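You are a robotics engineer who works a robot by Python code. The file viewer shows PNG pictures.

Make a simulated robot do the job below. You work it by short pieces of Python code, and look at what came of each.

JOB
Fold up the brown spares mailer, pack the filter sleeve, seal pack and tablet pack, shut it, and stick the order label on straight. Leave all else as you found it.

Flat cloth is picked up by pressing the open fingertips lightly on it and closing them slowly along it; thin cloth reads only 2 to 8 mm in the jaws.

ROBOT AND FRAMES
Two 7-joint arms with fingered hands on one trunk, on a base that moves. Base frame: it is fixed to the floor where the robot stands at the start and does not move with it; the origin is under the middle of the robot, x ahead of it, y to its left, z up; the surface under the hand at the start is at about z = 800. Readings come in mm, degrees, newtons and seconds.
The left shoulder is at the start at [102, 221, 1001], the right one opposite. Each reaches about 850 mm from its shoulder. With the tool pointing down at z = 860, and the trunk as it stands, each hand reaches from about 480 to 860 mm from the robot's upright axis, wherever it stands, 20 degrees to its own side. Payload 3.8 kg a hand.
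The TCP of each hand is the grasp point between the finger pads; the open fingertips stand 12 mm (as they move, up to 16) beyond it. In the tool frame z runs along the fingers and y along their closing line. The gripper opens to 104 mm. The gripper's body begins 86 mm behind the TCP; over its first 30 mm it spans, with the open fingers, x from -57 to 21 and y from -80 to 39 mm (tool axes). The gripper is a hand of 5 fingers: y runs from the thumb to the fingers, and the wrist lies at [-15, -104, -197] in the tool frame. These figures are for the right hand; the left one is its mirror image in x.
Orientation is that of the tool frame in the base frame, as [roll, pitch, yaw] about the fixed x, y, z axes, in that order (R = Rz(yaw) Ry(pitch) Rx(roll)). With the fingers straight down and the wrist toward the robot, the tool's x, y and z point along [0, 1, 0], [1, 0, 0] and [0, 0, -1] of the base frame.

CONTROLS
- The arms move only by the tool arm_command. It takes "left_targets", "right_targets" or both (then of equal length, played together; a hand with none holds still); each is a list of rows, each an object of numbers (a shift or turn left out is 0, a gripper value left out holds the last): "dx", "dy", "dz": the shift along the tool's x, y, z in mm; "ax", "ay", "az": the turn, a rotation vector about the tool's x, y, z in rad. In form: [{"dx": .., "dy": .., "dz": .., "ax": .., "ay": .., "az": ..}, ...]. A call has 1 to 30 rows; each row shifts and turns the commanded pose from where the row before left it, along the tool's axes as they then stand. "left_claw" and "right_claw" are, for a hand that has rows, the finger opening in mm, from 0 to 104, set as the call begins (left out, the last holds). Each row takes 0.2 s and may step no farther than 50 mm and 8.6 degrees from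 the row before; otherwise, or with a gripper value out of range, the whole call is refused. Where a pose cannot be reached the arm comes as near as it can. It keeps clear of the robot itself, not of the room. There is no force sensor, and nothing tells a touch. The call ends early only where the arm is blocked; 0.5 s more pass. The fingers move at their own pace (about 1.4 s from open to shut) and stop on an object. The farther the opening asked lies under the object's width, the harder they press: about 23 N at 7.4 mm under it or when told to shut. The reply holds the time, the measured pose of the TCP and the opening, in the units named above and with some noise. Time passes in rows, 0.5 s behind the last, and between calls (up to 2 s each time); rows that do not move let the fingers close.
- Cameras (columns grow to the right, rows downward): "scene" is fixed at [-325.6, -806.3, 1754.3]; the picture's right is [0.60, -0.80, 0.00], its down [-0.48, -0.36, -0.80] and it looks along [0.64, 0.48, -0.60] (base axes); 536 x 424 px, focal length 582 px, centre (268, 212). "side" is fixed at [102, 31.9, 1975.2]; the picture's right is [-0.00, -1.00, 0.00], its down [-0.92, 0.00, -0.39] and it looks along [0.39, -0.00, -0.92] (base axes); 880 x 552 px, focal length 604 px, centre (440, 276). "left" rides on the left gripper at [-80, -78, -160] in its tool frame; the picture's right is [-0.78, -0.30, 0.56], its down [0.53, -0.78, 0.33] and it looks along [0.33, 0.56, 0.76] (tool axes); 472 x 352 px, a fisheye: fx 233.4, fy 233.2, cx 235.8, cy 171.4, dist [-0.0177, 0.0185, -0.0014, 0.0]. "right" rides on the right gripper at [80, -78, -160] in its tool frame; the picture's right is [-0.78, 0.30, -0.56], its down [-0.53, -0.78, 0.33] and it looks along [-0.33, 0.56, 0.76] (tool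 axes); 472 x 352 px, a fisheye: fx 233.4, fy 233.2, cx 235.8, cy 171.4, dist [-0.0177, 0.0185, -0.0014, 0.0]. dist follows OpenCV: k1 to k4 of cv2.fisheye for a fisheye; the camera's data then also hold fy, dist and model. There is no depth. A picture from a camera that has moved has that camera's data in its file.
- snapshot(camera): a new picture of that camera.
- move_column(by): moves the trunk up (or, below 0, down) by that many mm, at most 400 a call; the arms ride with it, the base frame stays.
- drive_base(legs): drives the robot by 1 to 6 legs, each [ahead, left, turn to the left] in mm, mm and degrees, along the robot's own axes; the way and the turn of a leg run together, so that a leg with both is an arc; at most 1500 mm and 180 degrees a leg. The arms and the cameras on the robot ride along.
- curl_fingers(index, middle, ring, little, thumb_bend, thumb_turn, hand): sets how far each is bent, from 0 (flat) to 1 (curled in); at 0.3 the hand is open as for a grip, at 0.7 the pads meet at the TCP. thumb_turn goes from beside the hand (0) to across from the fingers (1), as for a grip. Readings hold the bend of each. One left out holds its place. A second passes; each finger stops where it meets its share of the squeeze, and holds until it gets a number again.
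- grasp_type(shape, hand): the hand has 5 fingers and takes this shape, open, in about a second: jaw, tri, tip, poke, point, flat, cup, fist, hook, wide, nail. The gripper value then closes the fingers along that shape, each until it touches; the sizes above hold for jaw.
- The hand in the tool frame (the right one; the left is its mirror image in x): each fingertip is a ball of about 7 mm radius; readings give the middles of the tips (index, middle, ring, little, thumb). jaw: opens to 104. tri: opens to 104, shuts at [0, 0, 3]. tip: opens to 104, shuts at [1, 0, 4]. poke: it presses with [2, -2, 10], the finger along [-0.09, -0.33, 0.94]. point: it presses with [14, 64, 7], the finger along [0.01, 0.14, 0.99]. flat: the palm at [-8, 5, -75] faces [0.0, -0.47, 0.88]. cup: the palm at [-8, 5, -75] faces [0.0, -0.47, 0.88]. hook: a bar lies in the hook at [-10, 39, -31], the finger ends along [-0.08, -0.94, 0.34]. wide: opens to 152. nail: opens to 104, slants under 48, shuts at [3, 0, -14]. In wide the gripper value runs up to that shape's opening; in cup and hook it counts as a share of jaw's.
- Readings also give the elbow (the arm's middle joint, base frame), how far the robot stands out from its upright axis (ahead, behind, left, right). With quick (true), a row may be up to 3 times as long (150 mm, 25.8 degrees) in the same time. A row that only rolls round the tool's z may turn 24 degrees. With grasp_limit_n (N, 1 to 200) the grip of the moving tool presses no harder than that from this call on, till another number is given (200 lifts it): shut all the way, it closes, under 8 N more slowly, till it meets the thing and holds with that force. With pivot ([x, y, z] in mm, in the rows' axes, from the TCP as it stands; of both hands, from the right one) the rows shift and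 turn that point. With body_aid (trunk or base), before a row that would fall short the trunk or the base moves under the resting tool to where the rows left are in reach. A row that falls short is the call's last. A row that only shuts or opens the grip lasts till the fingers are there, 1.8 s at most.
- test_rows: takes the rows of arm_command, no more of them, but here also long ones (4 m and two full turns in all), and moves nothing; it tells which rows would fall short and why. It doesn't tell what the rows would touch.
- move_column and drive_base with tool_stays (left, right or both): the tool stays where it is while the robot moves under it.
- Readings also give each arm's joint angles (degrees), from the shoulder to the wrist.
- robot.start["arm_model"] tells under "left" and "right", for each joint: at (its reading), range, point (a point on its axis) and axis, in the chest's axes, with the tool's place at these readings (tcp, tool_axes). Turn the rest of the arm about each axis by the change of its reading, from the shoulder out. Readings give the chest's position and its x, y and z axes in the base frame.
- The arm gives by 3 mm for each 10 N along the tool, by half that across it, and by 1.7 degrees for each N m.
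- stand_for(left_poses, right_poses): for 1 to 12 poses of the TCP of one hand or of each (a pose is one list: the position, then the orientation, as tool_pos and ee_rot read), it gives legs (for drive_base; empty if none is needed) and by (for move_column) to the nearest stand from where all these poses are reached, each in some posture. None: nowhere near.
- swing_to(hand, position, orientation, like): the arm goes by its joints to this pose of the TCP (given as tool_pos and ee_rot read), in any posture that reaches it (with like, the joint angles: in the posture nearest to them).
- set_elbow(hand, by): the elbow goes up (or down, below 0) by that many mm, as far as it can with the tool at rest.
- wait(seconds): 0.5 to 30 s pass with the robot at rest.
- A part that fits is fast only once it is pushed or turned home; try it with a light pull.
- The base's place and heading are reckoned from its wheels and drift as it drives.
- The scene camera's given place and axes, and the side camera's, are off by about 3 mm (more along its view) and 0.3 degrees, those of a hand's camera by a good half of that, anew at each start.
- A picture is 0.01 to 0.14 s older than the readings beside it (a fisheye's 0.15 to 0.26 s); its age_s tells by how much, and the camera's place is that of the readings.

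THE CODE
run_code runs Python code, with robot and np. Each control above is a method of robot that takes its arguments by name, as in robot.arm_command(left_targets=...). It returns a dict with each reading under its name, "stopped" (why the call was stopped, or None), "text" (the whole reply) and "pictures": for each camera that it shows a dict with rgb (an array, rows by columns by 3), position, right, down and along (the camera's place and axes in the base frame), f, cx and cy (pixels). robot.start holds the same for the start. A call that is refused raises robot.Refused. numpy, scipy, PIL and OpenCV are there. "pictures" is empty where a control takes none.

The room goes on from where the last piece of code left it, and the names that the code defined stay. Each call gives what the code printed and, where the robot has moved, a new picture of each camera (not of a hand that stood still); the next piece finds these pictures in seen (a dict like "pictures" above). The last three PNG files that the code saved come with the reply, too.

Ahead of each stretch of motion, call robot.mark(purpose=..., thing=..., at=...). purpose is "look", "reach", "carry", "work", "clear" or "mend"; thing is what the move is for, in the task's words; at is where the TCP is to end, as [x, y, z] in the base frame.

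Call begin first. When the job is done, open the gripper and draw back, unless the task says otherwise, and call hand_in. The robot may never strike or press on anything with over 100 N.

Request:
begin()

```text
The code runs in /workdir/runs/start0.
t: 0.0
left_tool_pos: [590.3, 85.2, 1010.2]
left_ee_rot: [-179.9, 0.1, 90.0]
left_width: 103.7
left_shape: jaw
left_bend: [0.3, 0.3, 0.3, 0.3, 0.3, 0.97]
left_fingertips: [[-6.1, 58.3, 3.2], [11.2, 59.2, 4.4], [28.2, 60.8, 0.1], [42.3, 56.7, -19.4], [0.2, -58.8, 1.5]]
left_joint angles: [99.4, 21.6, -41.9, 98.0, 46.6, -115.2, 47.4]
left_elbow: [383.0, 306.4, 978.4]
right_tool_pos: [496.6, -332.2, 1020.8]
right_ee_rot: [180.0, 0.0, 90.0]
right_width: 103.9
right_shape: jaw
right_bend: [0.3, 0.3, 0.3, 0.3, 0.3, 0.97]
right_fingertips: [[5.8, 57.8, 3.4], [-11.0, 58.2, 4.2], [-28.3, 58.8, 0.4], [-42.8, 57.4, -19.4], [-0.2, -59.5, 2.1]]
right_joint angles: [26.0, 109.8, 21.7, 115.2, 101.8, -74.3, 32.3]
right_elbow: [116.3, -491.6, 1113.3]
trunk travel left (down, up): [-100.0, 356.0]
robot x, y, heading: [-2.4, 1.8, -0.0]
stands out: [666.0, 316.0, 385.0, 568.0]
chest position: [63.8, -0.4, 1013.9]
chest axes: [[0.9459, 0.0, -0.3246], [0.0, 1.0, 0.0001], [0.3246, -0.0001, 0.9459]]
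at 0 s; pictures: scene, right, left, side
```

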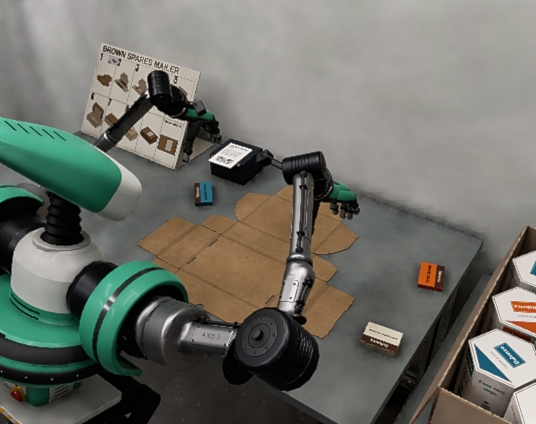

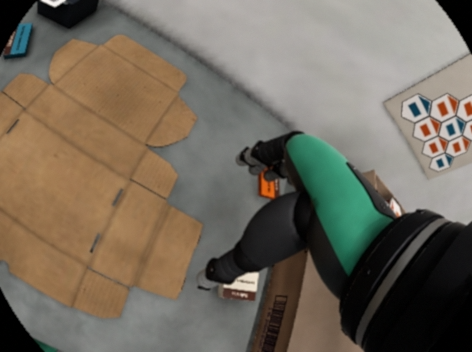

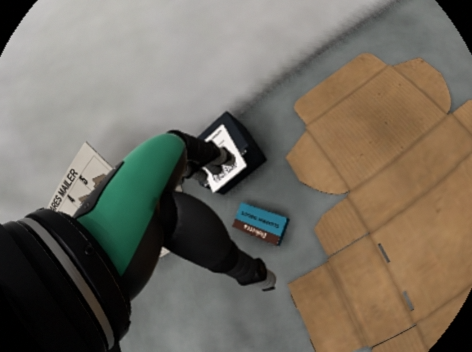

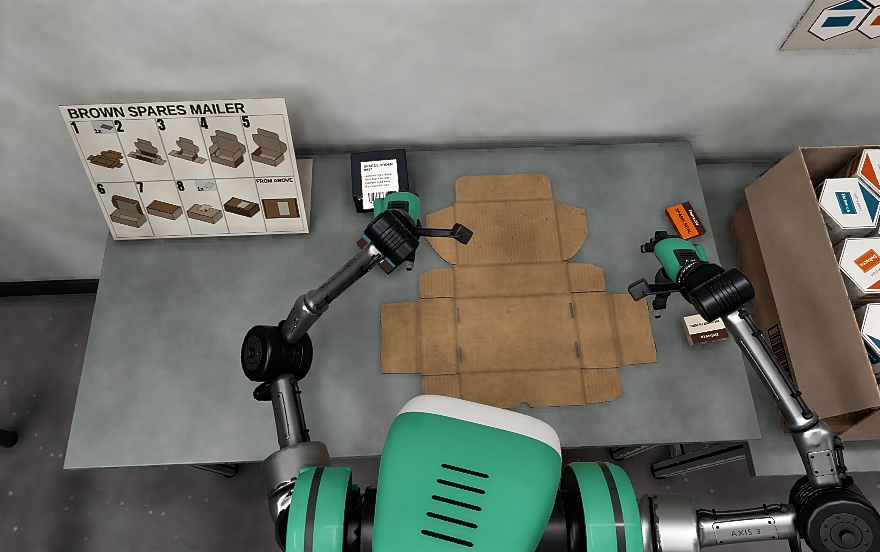

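```python
import numpy as np, cv2, json
from PIL import Image
S=robot.start
print(S.keys())
for k,v in S['pictures'].items():
    print(k,{a:(b if a!='rgb' else b.shape) for a,b in v.items()})
print(json.dumps(S['arm_model'],default=str))
def crop(p,box,sc,name):
    im=Image.fromarray(p['rgb']).crop(box)
    im=im.resize((int(im.width*sc),int(im.height*sc)),Image.LANCZOS); im.save(name)
P=S['pictures']
crop(P['side'],(50,90,320,250),5,'card.png')
crop(P['side'],(340,140,750,420),3.4,'blank.png')
crop(P['scene'],(60,30,480,380),3,'scene.png')
```

```text
dict_keys(['stopped', 'text', 't', 'left_tool_pos', 'left_ee_rot', 'left_width', 'left_shape', 'left_bend', 'left_fingertips', 'left_joint angles', 'left_elbow', 'right_tool_pos', 'right_ee_rot', 'right_width', 'right_shape', 'right_bend', 'right_fingertips', 'right_joint angles', 'right_elbow', 'trunk travel left (down, up)', 'robot x, y, heading', 'stands out', 'chest position', 'chest axes', 'pictures', 'arm_model'])
scene {'position': array([-325.6, -806.3, 1754.3]), 'right': array([ 0.602 , -0.7985,  0.    ]), 'down': array([-0.4797, -0.3617, -0.7994]), 'along': array([ 0.6383,  0.4812, -0.6008]), 'f': 582.5, 'cx': 268.0, 'cy': 212.0, 'age_s': 0.03, 'rgb': (424, 536, 3)}
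right {'position': array([ 419.5, -252.1, 1181. ]), 'right': array([ 0.2955, -0.7774,  0.5554]), 'down': array([-0.7776, -0.5334, -0.3329]), 'along': array([ 0.555 , -0.3335, -0.7621]), 'f': 233.4, 'cx': 235.8, 'cy': 171.4, 'fy': 233.2, 'dist': array([-0.0177,  0.0185, -0.0014,  0.    ]), 'model': 'fisheye', 'age_s': 0.215, 'rgb': (352, 472, 3)}
left {'position': array([ 511.4,    5.2, 1169.1]), 'right': array([-0.2958, -0.7762, -0.5567]), 'down': array([-0.7771,  0.5345, -0.3323]), 'along': array([ 0.5555,  0.3343, -0.7613]), 'f': 233.4, 'cx': 235.8, 'cy': 171.4, 'fy': 233.2, 'dist': array([-0.0177,  0.0185, -0.0014,  0.    ]), 'model': 'fisheye', 'age_s': 0.2, 'rgb': (352, 472, 3)}
side {'position': array([ 102. ,   31.9, 1975.2]), 'right': array([-0.0017, -1.    ,  0.    ]), 'down': array([-0.9216,  0.0015, -0.3882]), 'along': array([ 3.882e-01, -6.000e-04, -9.216e-01]), 'f': 604.0, 'cx': 440.0, 'cy': 276.0, 'age_s': 0.053, 'rgb': (552, 880, 3)}
{"left": {"at": [99.4, 21.57, -41.85, 98.0, 46.61, -115.17, 47.38], "range": [[-66.0, 170.0], [-23.0, 147.0], [-147.0, 147.0], [2.0, 144.0], [-164.0, 164.0], [-115.0, 115.0], [-172.0, 172.0]], "point": [[39.6, 152.1, 0.2], [39.6, 221.2, 0.2], [120.0, 253.4, 13.5], [311.1, 310.2, 67.5], [337.5, 248.6, 153.5], [335.6, 100.1, 319.9], [381.1, 100.1, 289.1]], "axis": [[0.0, -1.0, 0.0001], [-0.1636, 0.0001, 0.9865], [-0.9174, -0.3677, -0.1521], [0.3793, -0.6927, -0.6134], [0.0087, 0.6655, -0.7463], [-0.4118, -0.6777, -0.6092], [-0.8284, -0.0001, 0.5601]], "slides": [false, false, false, false, false, false, false], "tcp": [498.4, 85.1, 167.3], "tool_axes": [[-0.0006, 1.0, -0.0007], [0.9459, 0.0008, 0.3245], [0.3245, -0.0004, -0.9459]]}, "right": {"at": [26.04, 109.78, 21.73, 115.17, 101.8, -74.33, 32.28], "range": [[-66.0, 170.0], [-23.0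, 147.0], [-147.0, 147.0], [2.0, 144.0], [-164.0, 164.0], [-115.0, 115.0], [-172.0, 172.0]], "point": [[39.6, -152.0, 0.2], [39.6, -221.0, 0.2], [26.6, -303.5, 26.8], [16.3, -492.1, 110.3], [92.3, -461.8, 182.5], [243.9, -347.2, 299.2], [289.5, -347.3, 268.4]], "axis": [[0.0, -1.0, 0.0001], [-0.8983, 0.0, -0.4393], [-0.1487, -0.9409, 0.3041], [-0.7166, 0.3145, 0.6225], [0.68, 0.5137, 0.5232], [0.2985, -0.8457, 0.4423], [0.8285, -0.0004, -0.56]], "slides": [false, false, false, false, false, false, false], "tcp": [406.8, -332.3, 146.5], "tool_axes": [[0.0007, 1.0, 0.0002], [0.9458, -0.0007, 0.3247], [0.3247, -0.0001, -0.9458]]}}
at 0 s; pictures: card.png, blank.png, scene.png
```

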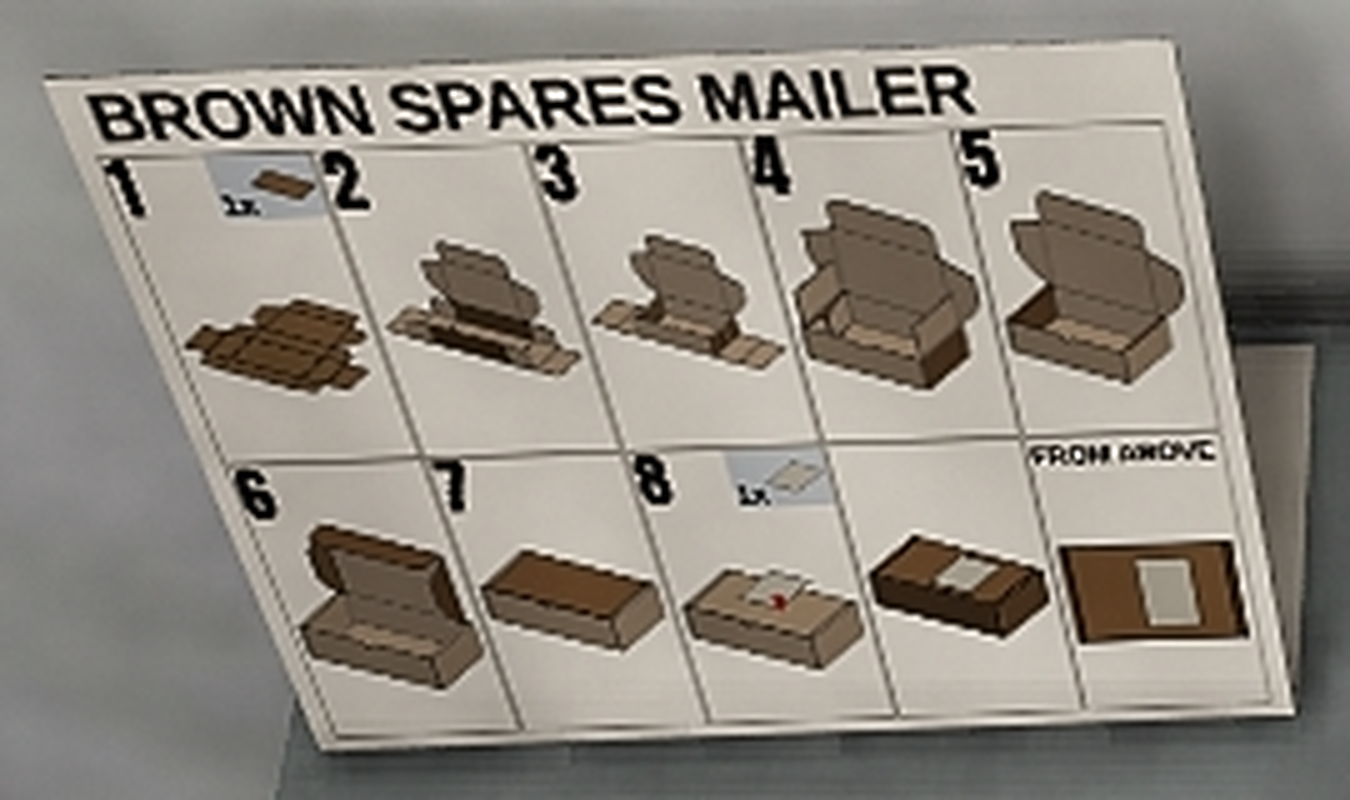

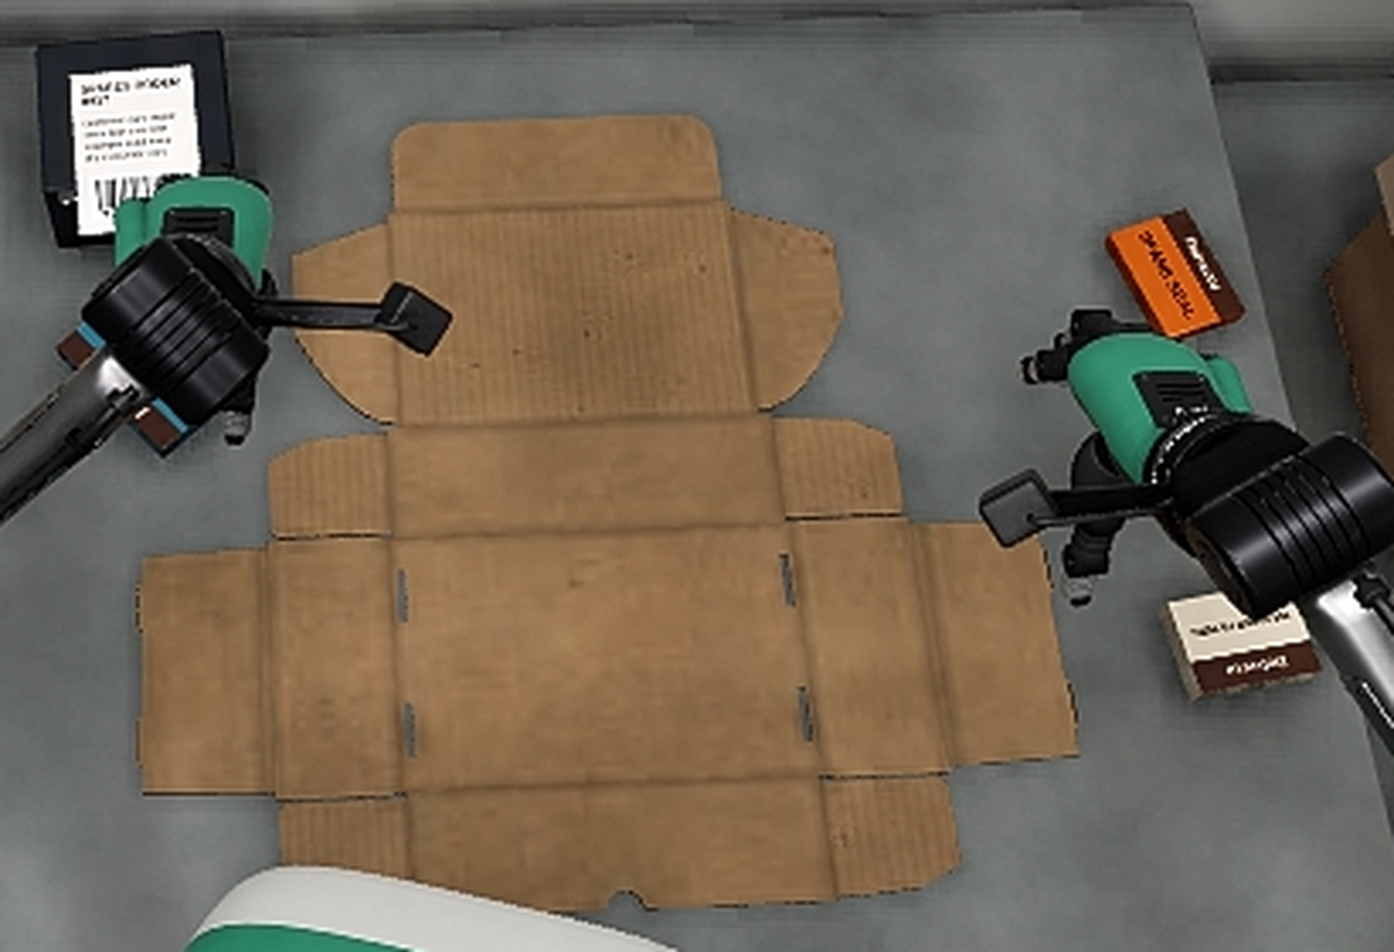

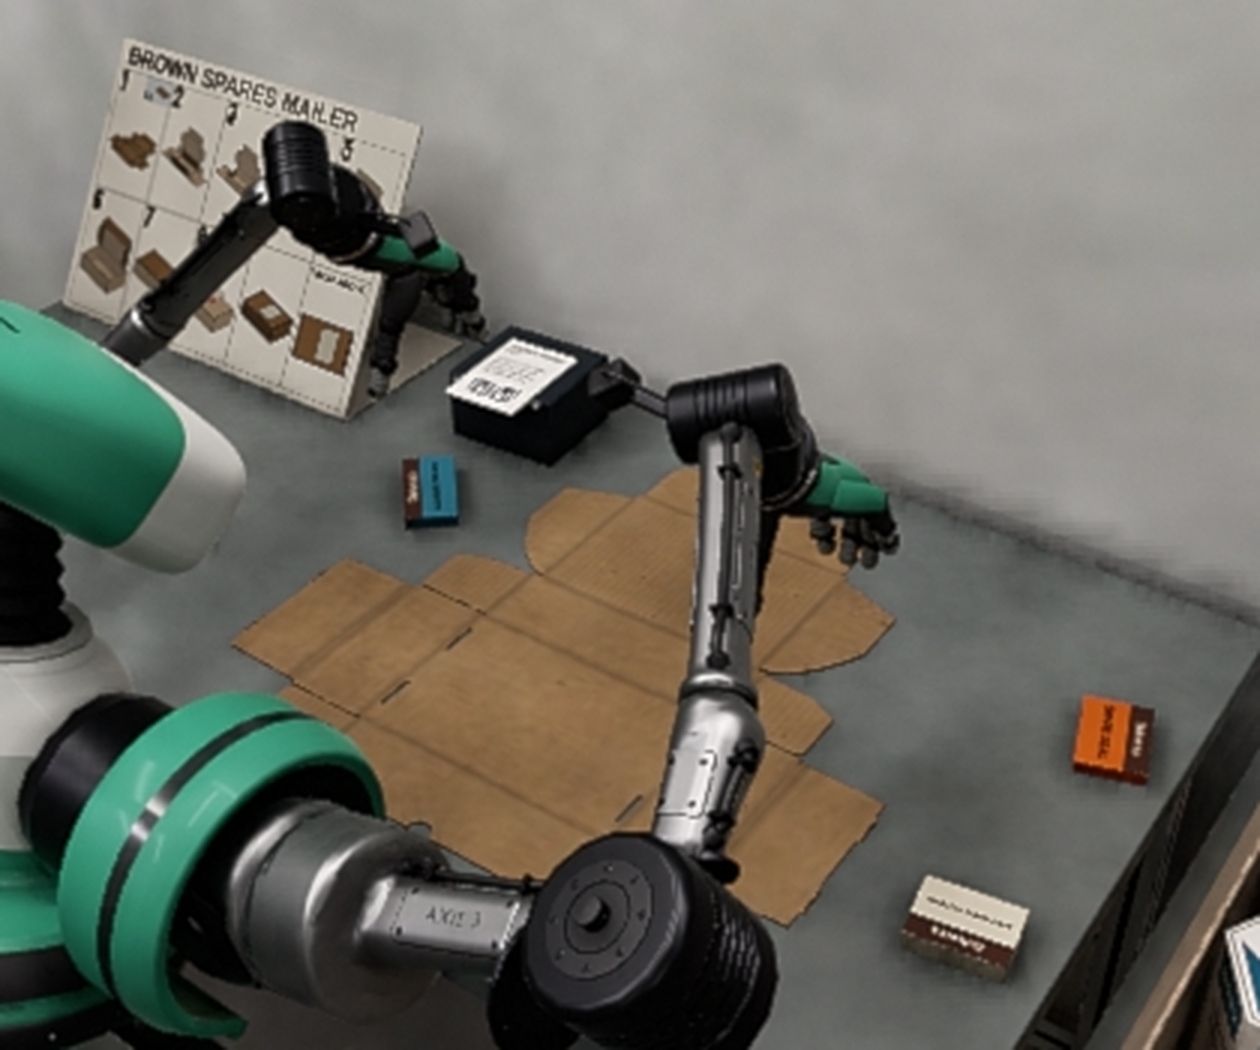

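```python
from scipy.spatial.transform import Rotation as Rot
def ray(p,u,v):
    if p.get('model')=='fisheye':
        K=np.array([[p['f'],0,p['cx']],[0,p['fy'],p['cy']],[0,0,1.]])
        xd=(u-p['cx'])/p['f']; yd=(v-p['cy'])/p['fy']; td=np.hypot(xd,yd); k=p['dist']; t=td
        for _ in range(20):
            t-= (t*(1+k[0]*t**2+k[1]*t**4+k[2]*t**6)-td)/(1+3*k[0]*t**2+5*k[1]*t**4+7*k[2]*t**6)
        s=np.sin(t)/max(td,1e-9); d=np.array([xd*s,yd*s,np.cos(t)])
    else:
        d=np.array([(u-p['cx'])/p['f'],(v-p['cy'])/p['f'],1.])
    w=d[0]*np.array(p['right'])+d[1]*np.array(p['down'])+d[2]*np.array(p['along'])
    return np.array(p['position'],float),w/np.linalg.norm(w)
def onz(p,u,v,z):
    o,d=ray(p,u,v); return o+d*(z-o[2])/d[2]
def proj(p,X):
    X=np.atleast_2d(np.array(X,float))-p['position']
    x=X@p['right'];y=X@p['down'];z=X@p['along']
    if p.get('model')=='fisheye':
        r=np.hypot(x,y);t=np.arctan2(r,z);k=p['dist'];td=t*(1+k[0]*t**2+k[1]*t**4+k[2]*t**6)
        return np.c_[p['cx']+p['f']*td*x/np.maximum(r,1e-9),p['cy']+p['fy']*td*y/np.maximum(r,1e-9)]
    return np.c_[p['cx']+p['f']*x/z,p['cy']+p['f']*y/z]
def tri(*obs):
    A=np.zeros((3,3));b=np.zeros(3);rs=[]
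    for p,u,v in obs:
        o,d=ray(p,u,v);M=np.eye(3)-np.outer(d,d);A+=M;b+=M@o;rs.append((o,M))
    X=np.linalg.solve(A,b);return X,[round(float(np.linalg.norm(M@(X-o))),1) for o,M in rs]
def snap(cam,n=1):
    acc=None
    for i in range(n):
        r=robot.snapshot(camera=cam);p=r['pictures'][cam]
        acc=p['rgb'].astype(float) if acc is None else acc+p['rgb']
    p=dict(p);p['rgb']=(acc/n).round().astype(np.uint8);return p
def ortho(p,x0,x1,y0,y1,z,res,name=None,grid=50):
    xs=np.arange(x1,x0,-1/res);ys=np.arange(y1,y0,-1/res)
    XX,YY=np.meshgrid(xs,ys,indexing='ij')
    uv=proj(p,np.c_[XX.ravel(),YY.ravel(),np.full(XX.size,z)])
    im=cv2.remap(p['rgb'],(uv[:,0].reshape(XX.shape)-OFF).astype(np.float32),(uv[:,1].reshape(XX.shape)-OFF).astype(np.float32),cv2.INTER_CUBIC)
    if grid:
        for x in np.arange(np.ceil(x0/grid)*grid,x1,grid):
            r=int(round((x1-x)*res));cv2.line(im,(0,r),(12,r),(255,255,0),1);cv2.putText(im,str(int(x)),(14,r+4),0,0.45,(255,255,0),1)
            for y in np.arange(np.ceil(y0/grid)*grid,y1,grid):
                c=int(round((y1-y)*res));cv2.drawMarker(im,(c,r),(0,255,255),cv2.MARKER_CROSS,7,1)
        for y in np.arange(np.ceil(y0/grid)*grid,y1,grid):
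            c=int(round((y1-y)*res));cv2.putText(im,str(int(y)),(c-15,14),0,0.45,(255,255,0),1)
    if name: Image.fromarray(im).save(name)
    return im
OFF=0.5
P0={c:snap(c,6) for c in ['side','scene','left','right']}
np.set_printoptions(precision=1,suppress=True,linewidth=160)
# corner pairs side/scene
def s_(x,y): return (340+x/3.4,140+y/3.4)
def c_(x,y): return (60+x/3,30+y/3)
for a,b in [((143,794),(232,642)),((143,557),(350,560)),((1079,755),(788,928)),((836,236),(894,622)),((903,516),(800,755))]:
    print(tri((P0['side'],*s_(*a)),(P0['scene'],*c_(*b))))
ortho(P0['side'],330,880,-450,150,800,2.2,'o_side.png')
ortho(P0['right'],330,880,-450,150,800,2.2,'o_right.png')
ortho(P0['left'],330,880,-350,250,800,2.2,'o_left.png')
```

```text
(array([387.6, 147.7, 793.2]), [2.3, 2.3])
(array([536.8, 153.7, 787.8]), [2.6, 2.6])
(array([ 409.2, -401.9,  793.1]), [3.3, 3.3])
(array([ 754.6, -290.5,  794. ]), [5.2, 5.2])
(array([ 560.5, -314.6,  795.3]), [2.3, 2.3])
at 0 s; pictures: o_side.png, o_right.png, o_left.png
```

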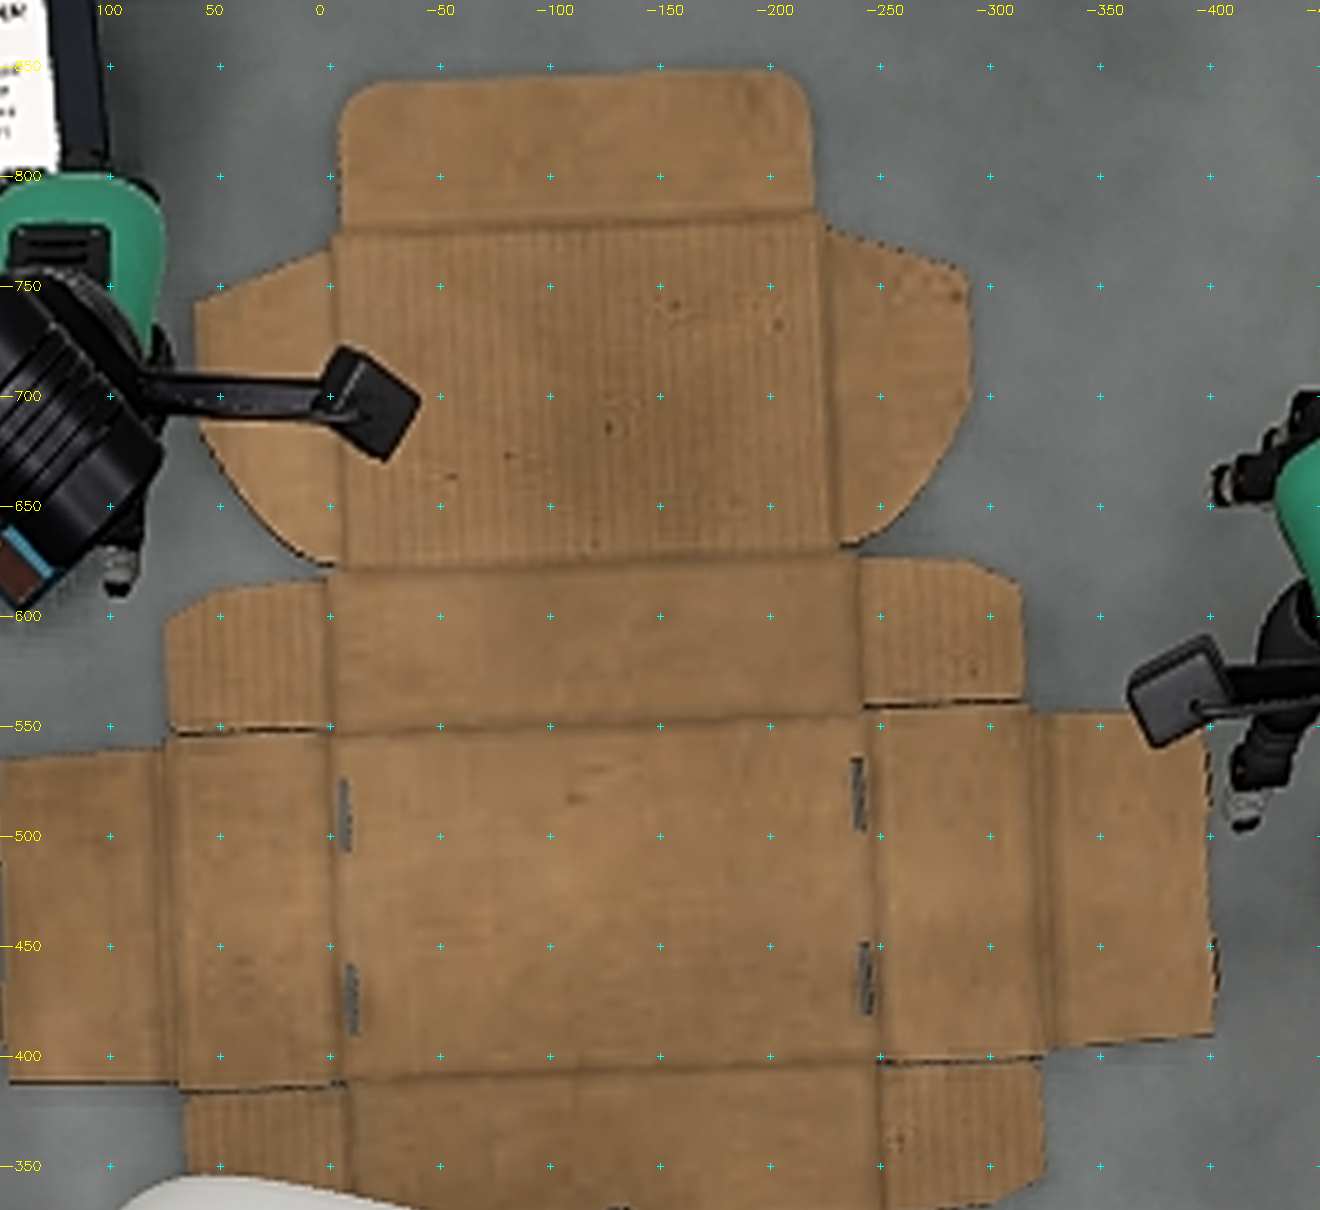

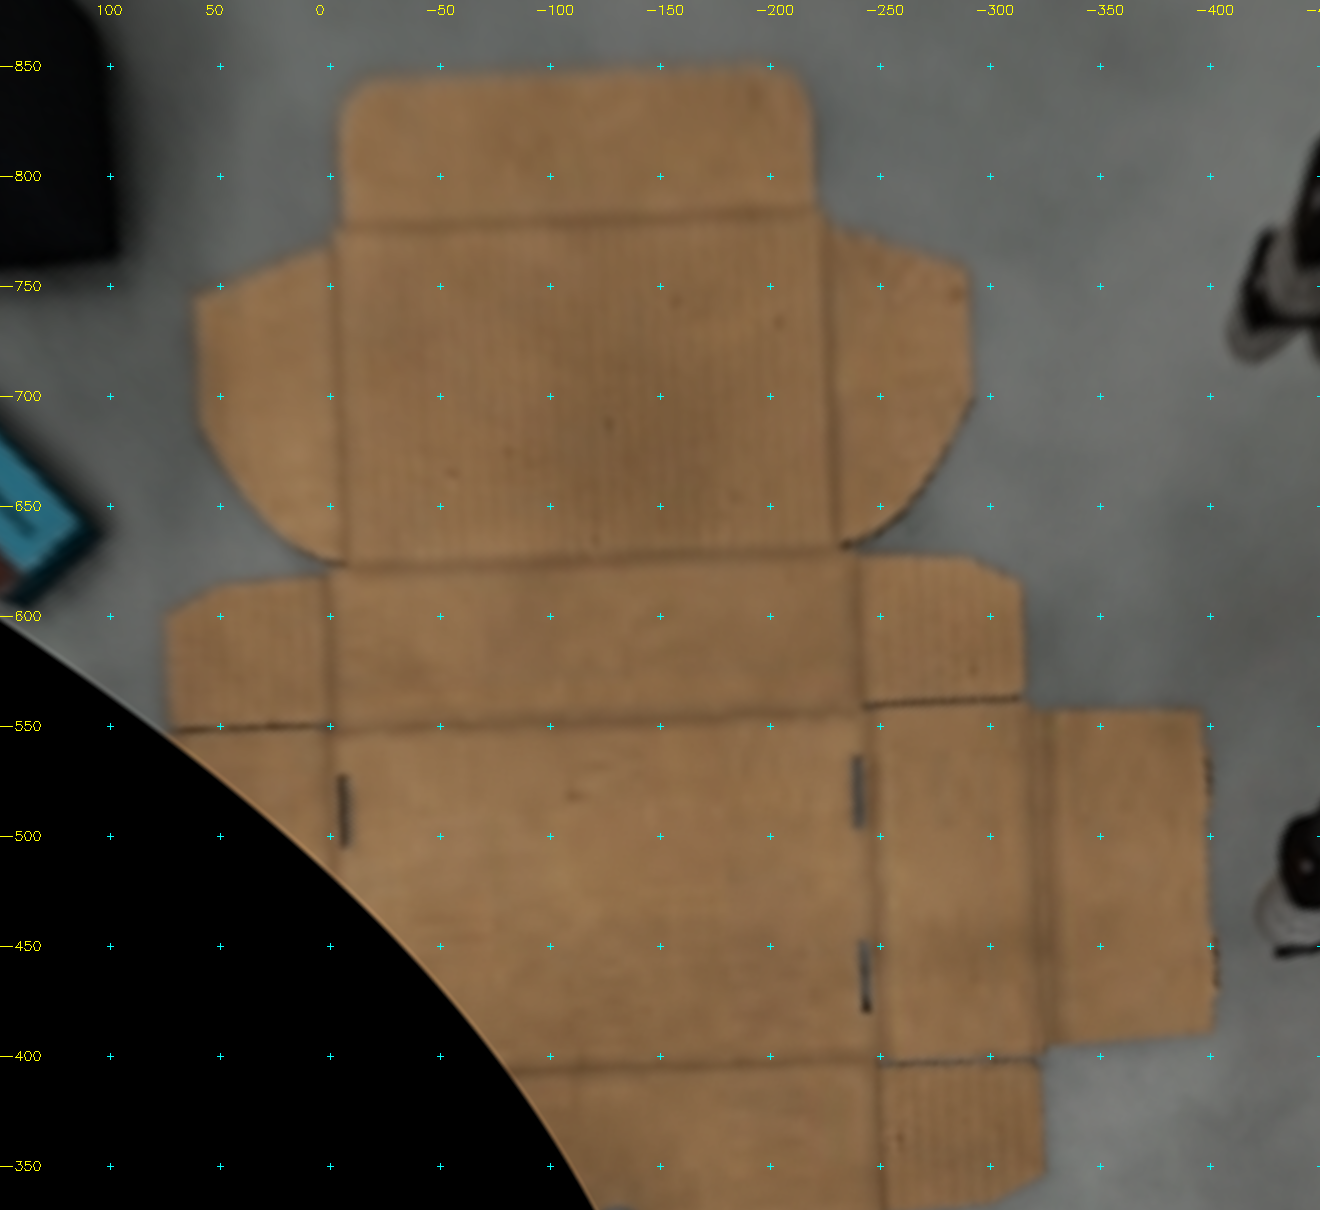

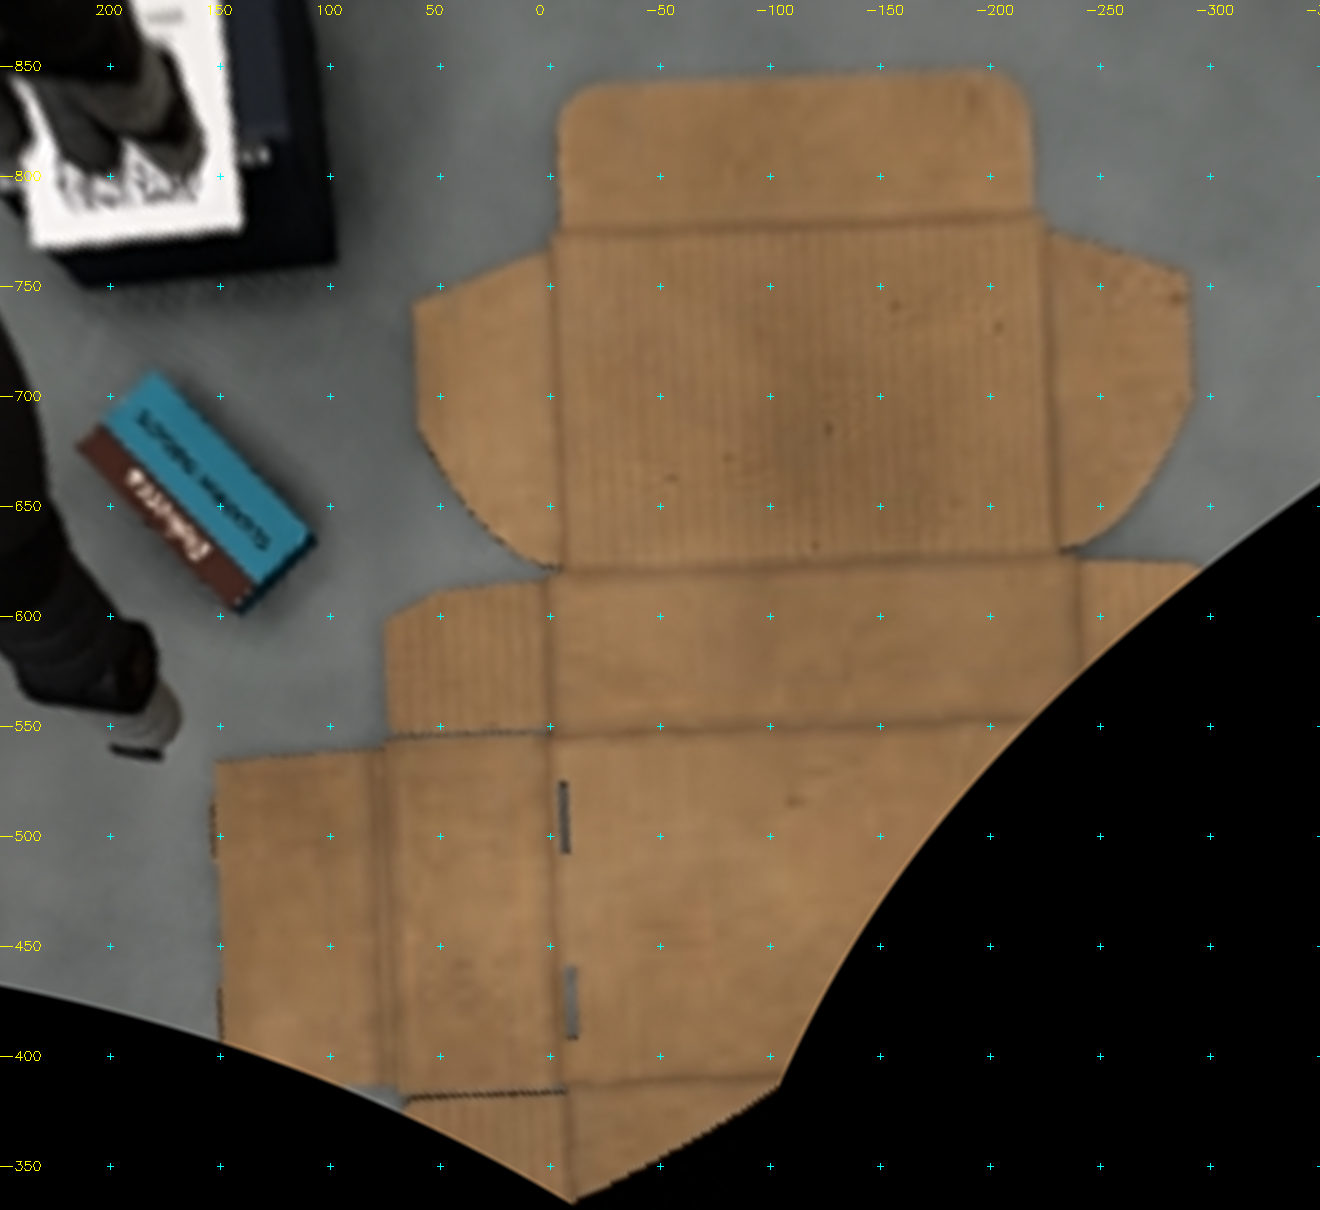

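```python
ortho(P0['side'],170,980,-640,350,800,1.4,'o_side.png')
crop(P0['left'],(170,90,330,270),7,'a.png')
crop(P0['scene'],(190,120,290,220),11,'b.png')
```

```text
at 0 s; pictures: o_side.png, a.png, b.png
```

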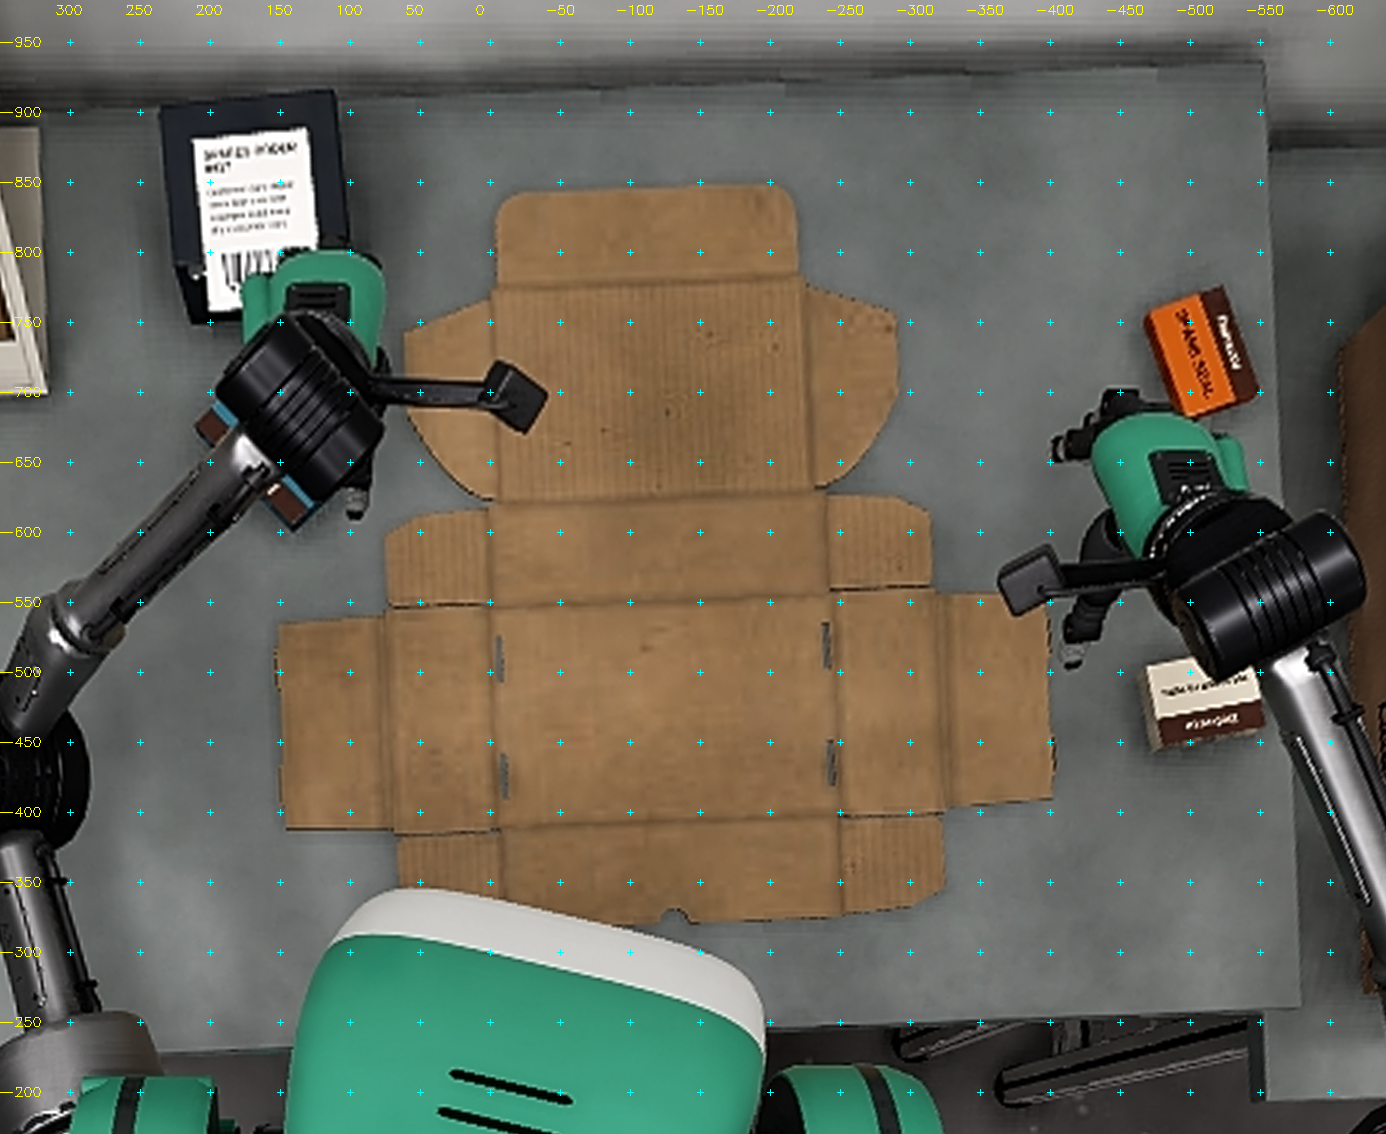

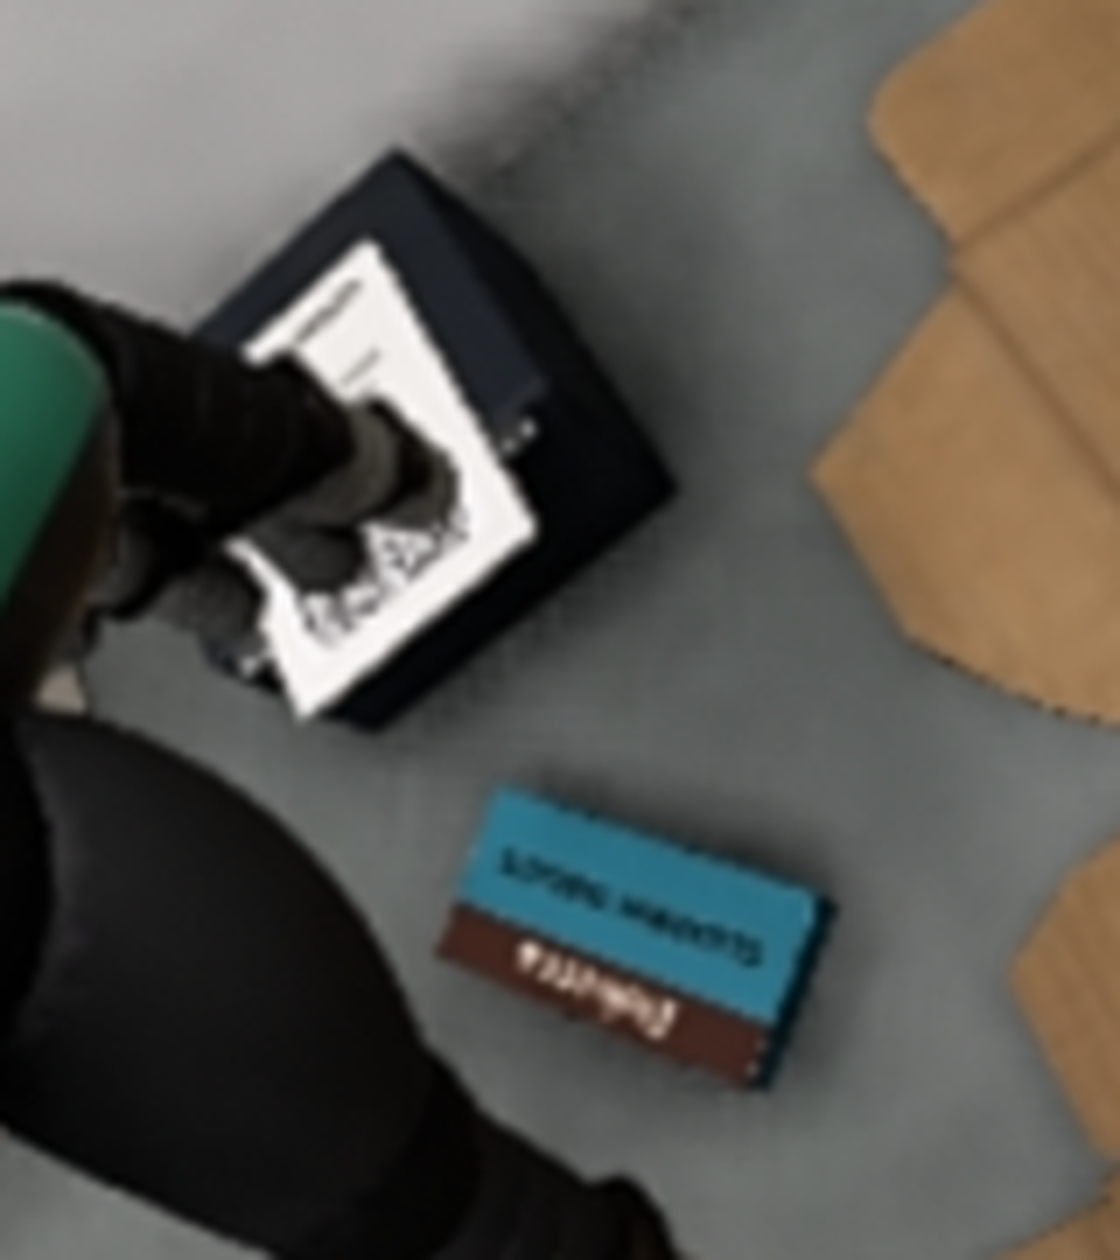

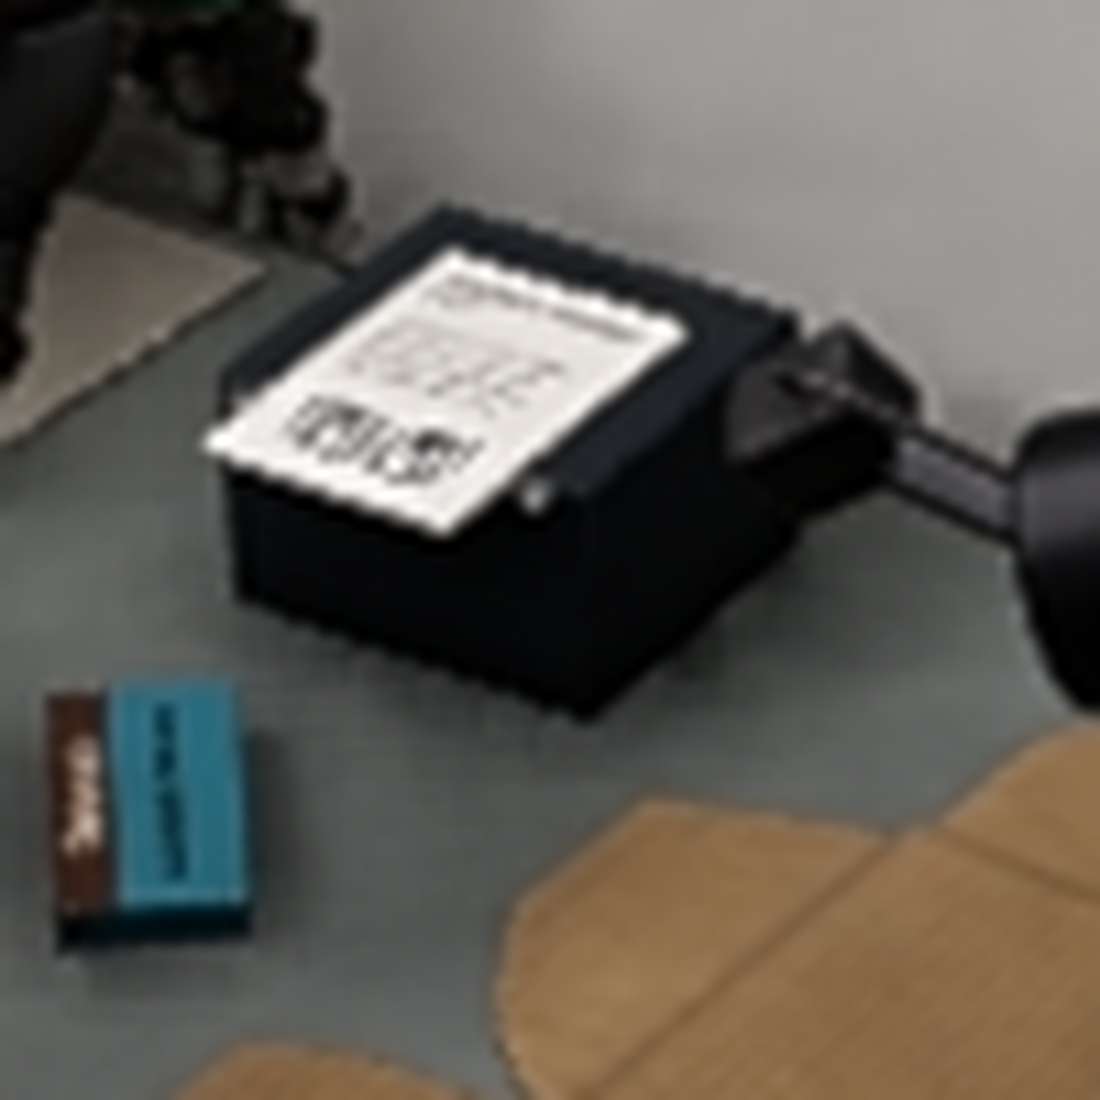

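```python
ortho(P0['scene'],300,880,-450,200,800,2.0,'o_scene.png')
a=Image.fromarray(P0['right']['rgb']).crop((185,250,245,305)).resize((720,660),Image.BICUBIC)
b=Image.fromarray(P0['right']['rgb']).crop((228,130,288,185)).resize((720,660),Image.BICUBIC)
c=Image.fromarray(P0['left']['rgb']).crop((230,245,290,300)).resize((720,660),Image.BICUBIC)
d=Image.fromarray(P0['side']['rgb']).crop((625,225,695,325)).resize((462,660),Image.BICUBIC)
im=Image.new('RGB',(1440,1320));im.paste(a,(0,0));im.paste(b,(720,0));im.paste(c,(0,660));im.paste(d,(720,660))
im=Image.fromarray((255*(np.array(im)/255.)**0.6).astype(np.uint8));im.save('a.png')
```

```text
at 0 s; pictures: o_scene.png, a.png
```

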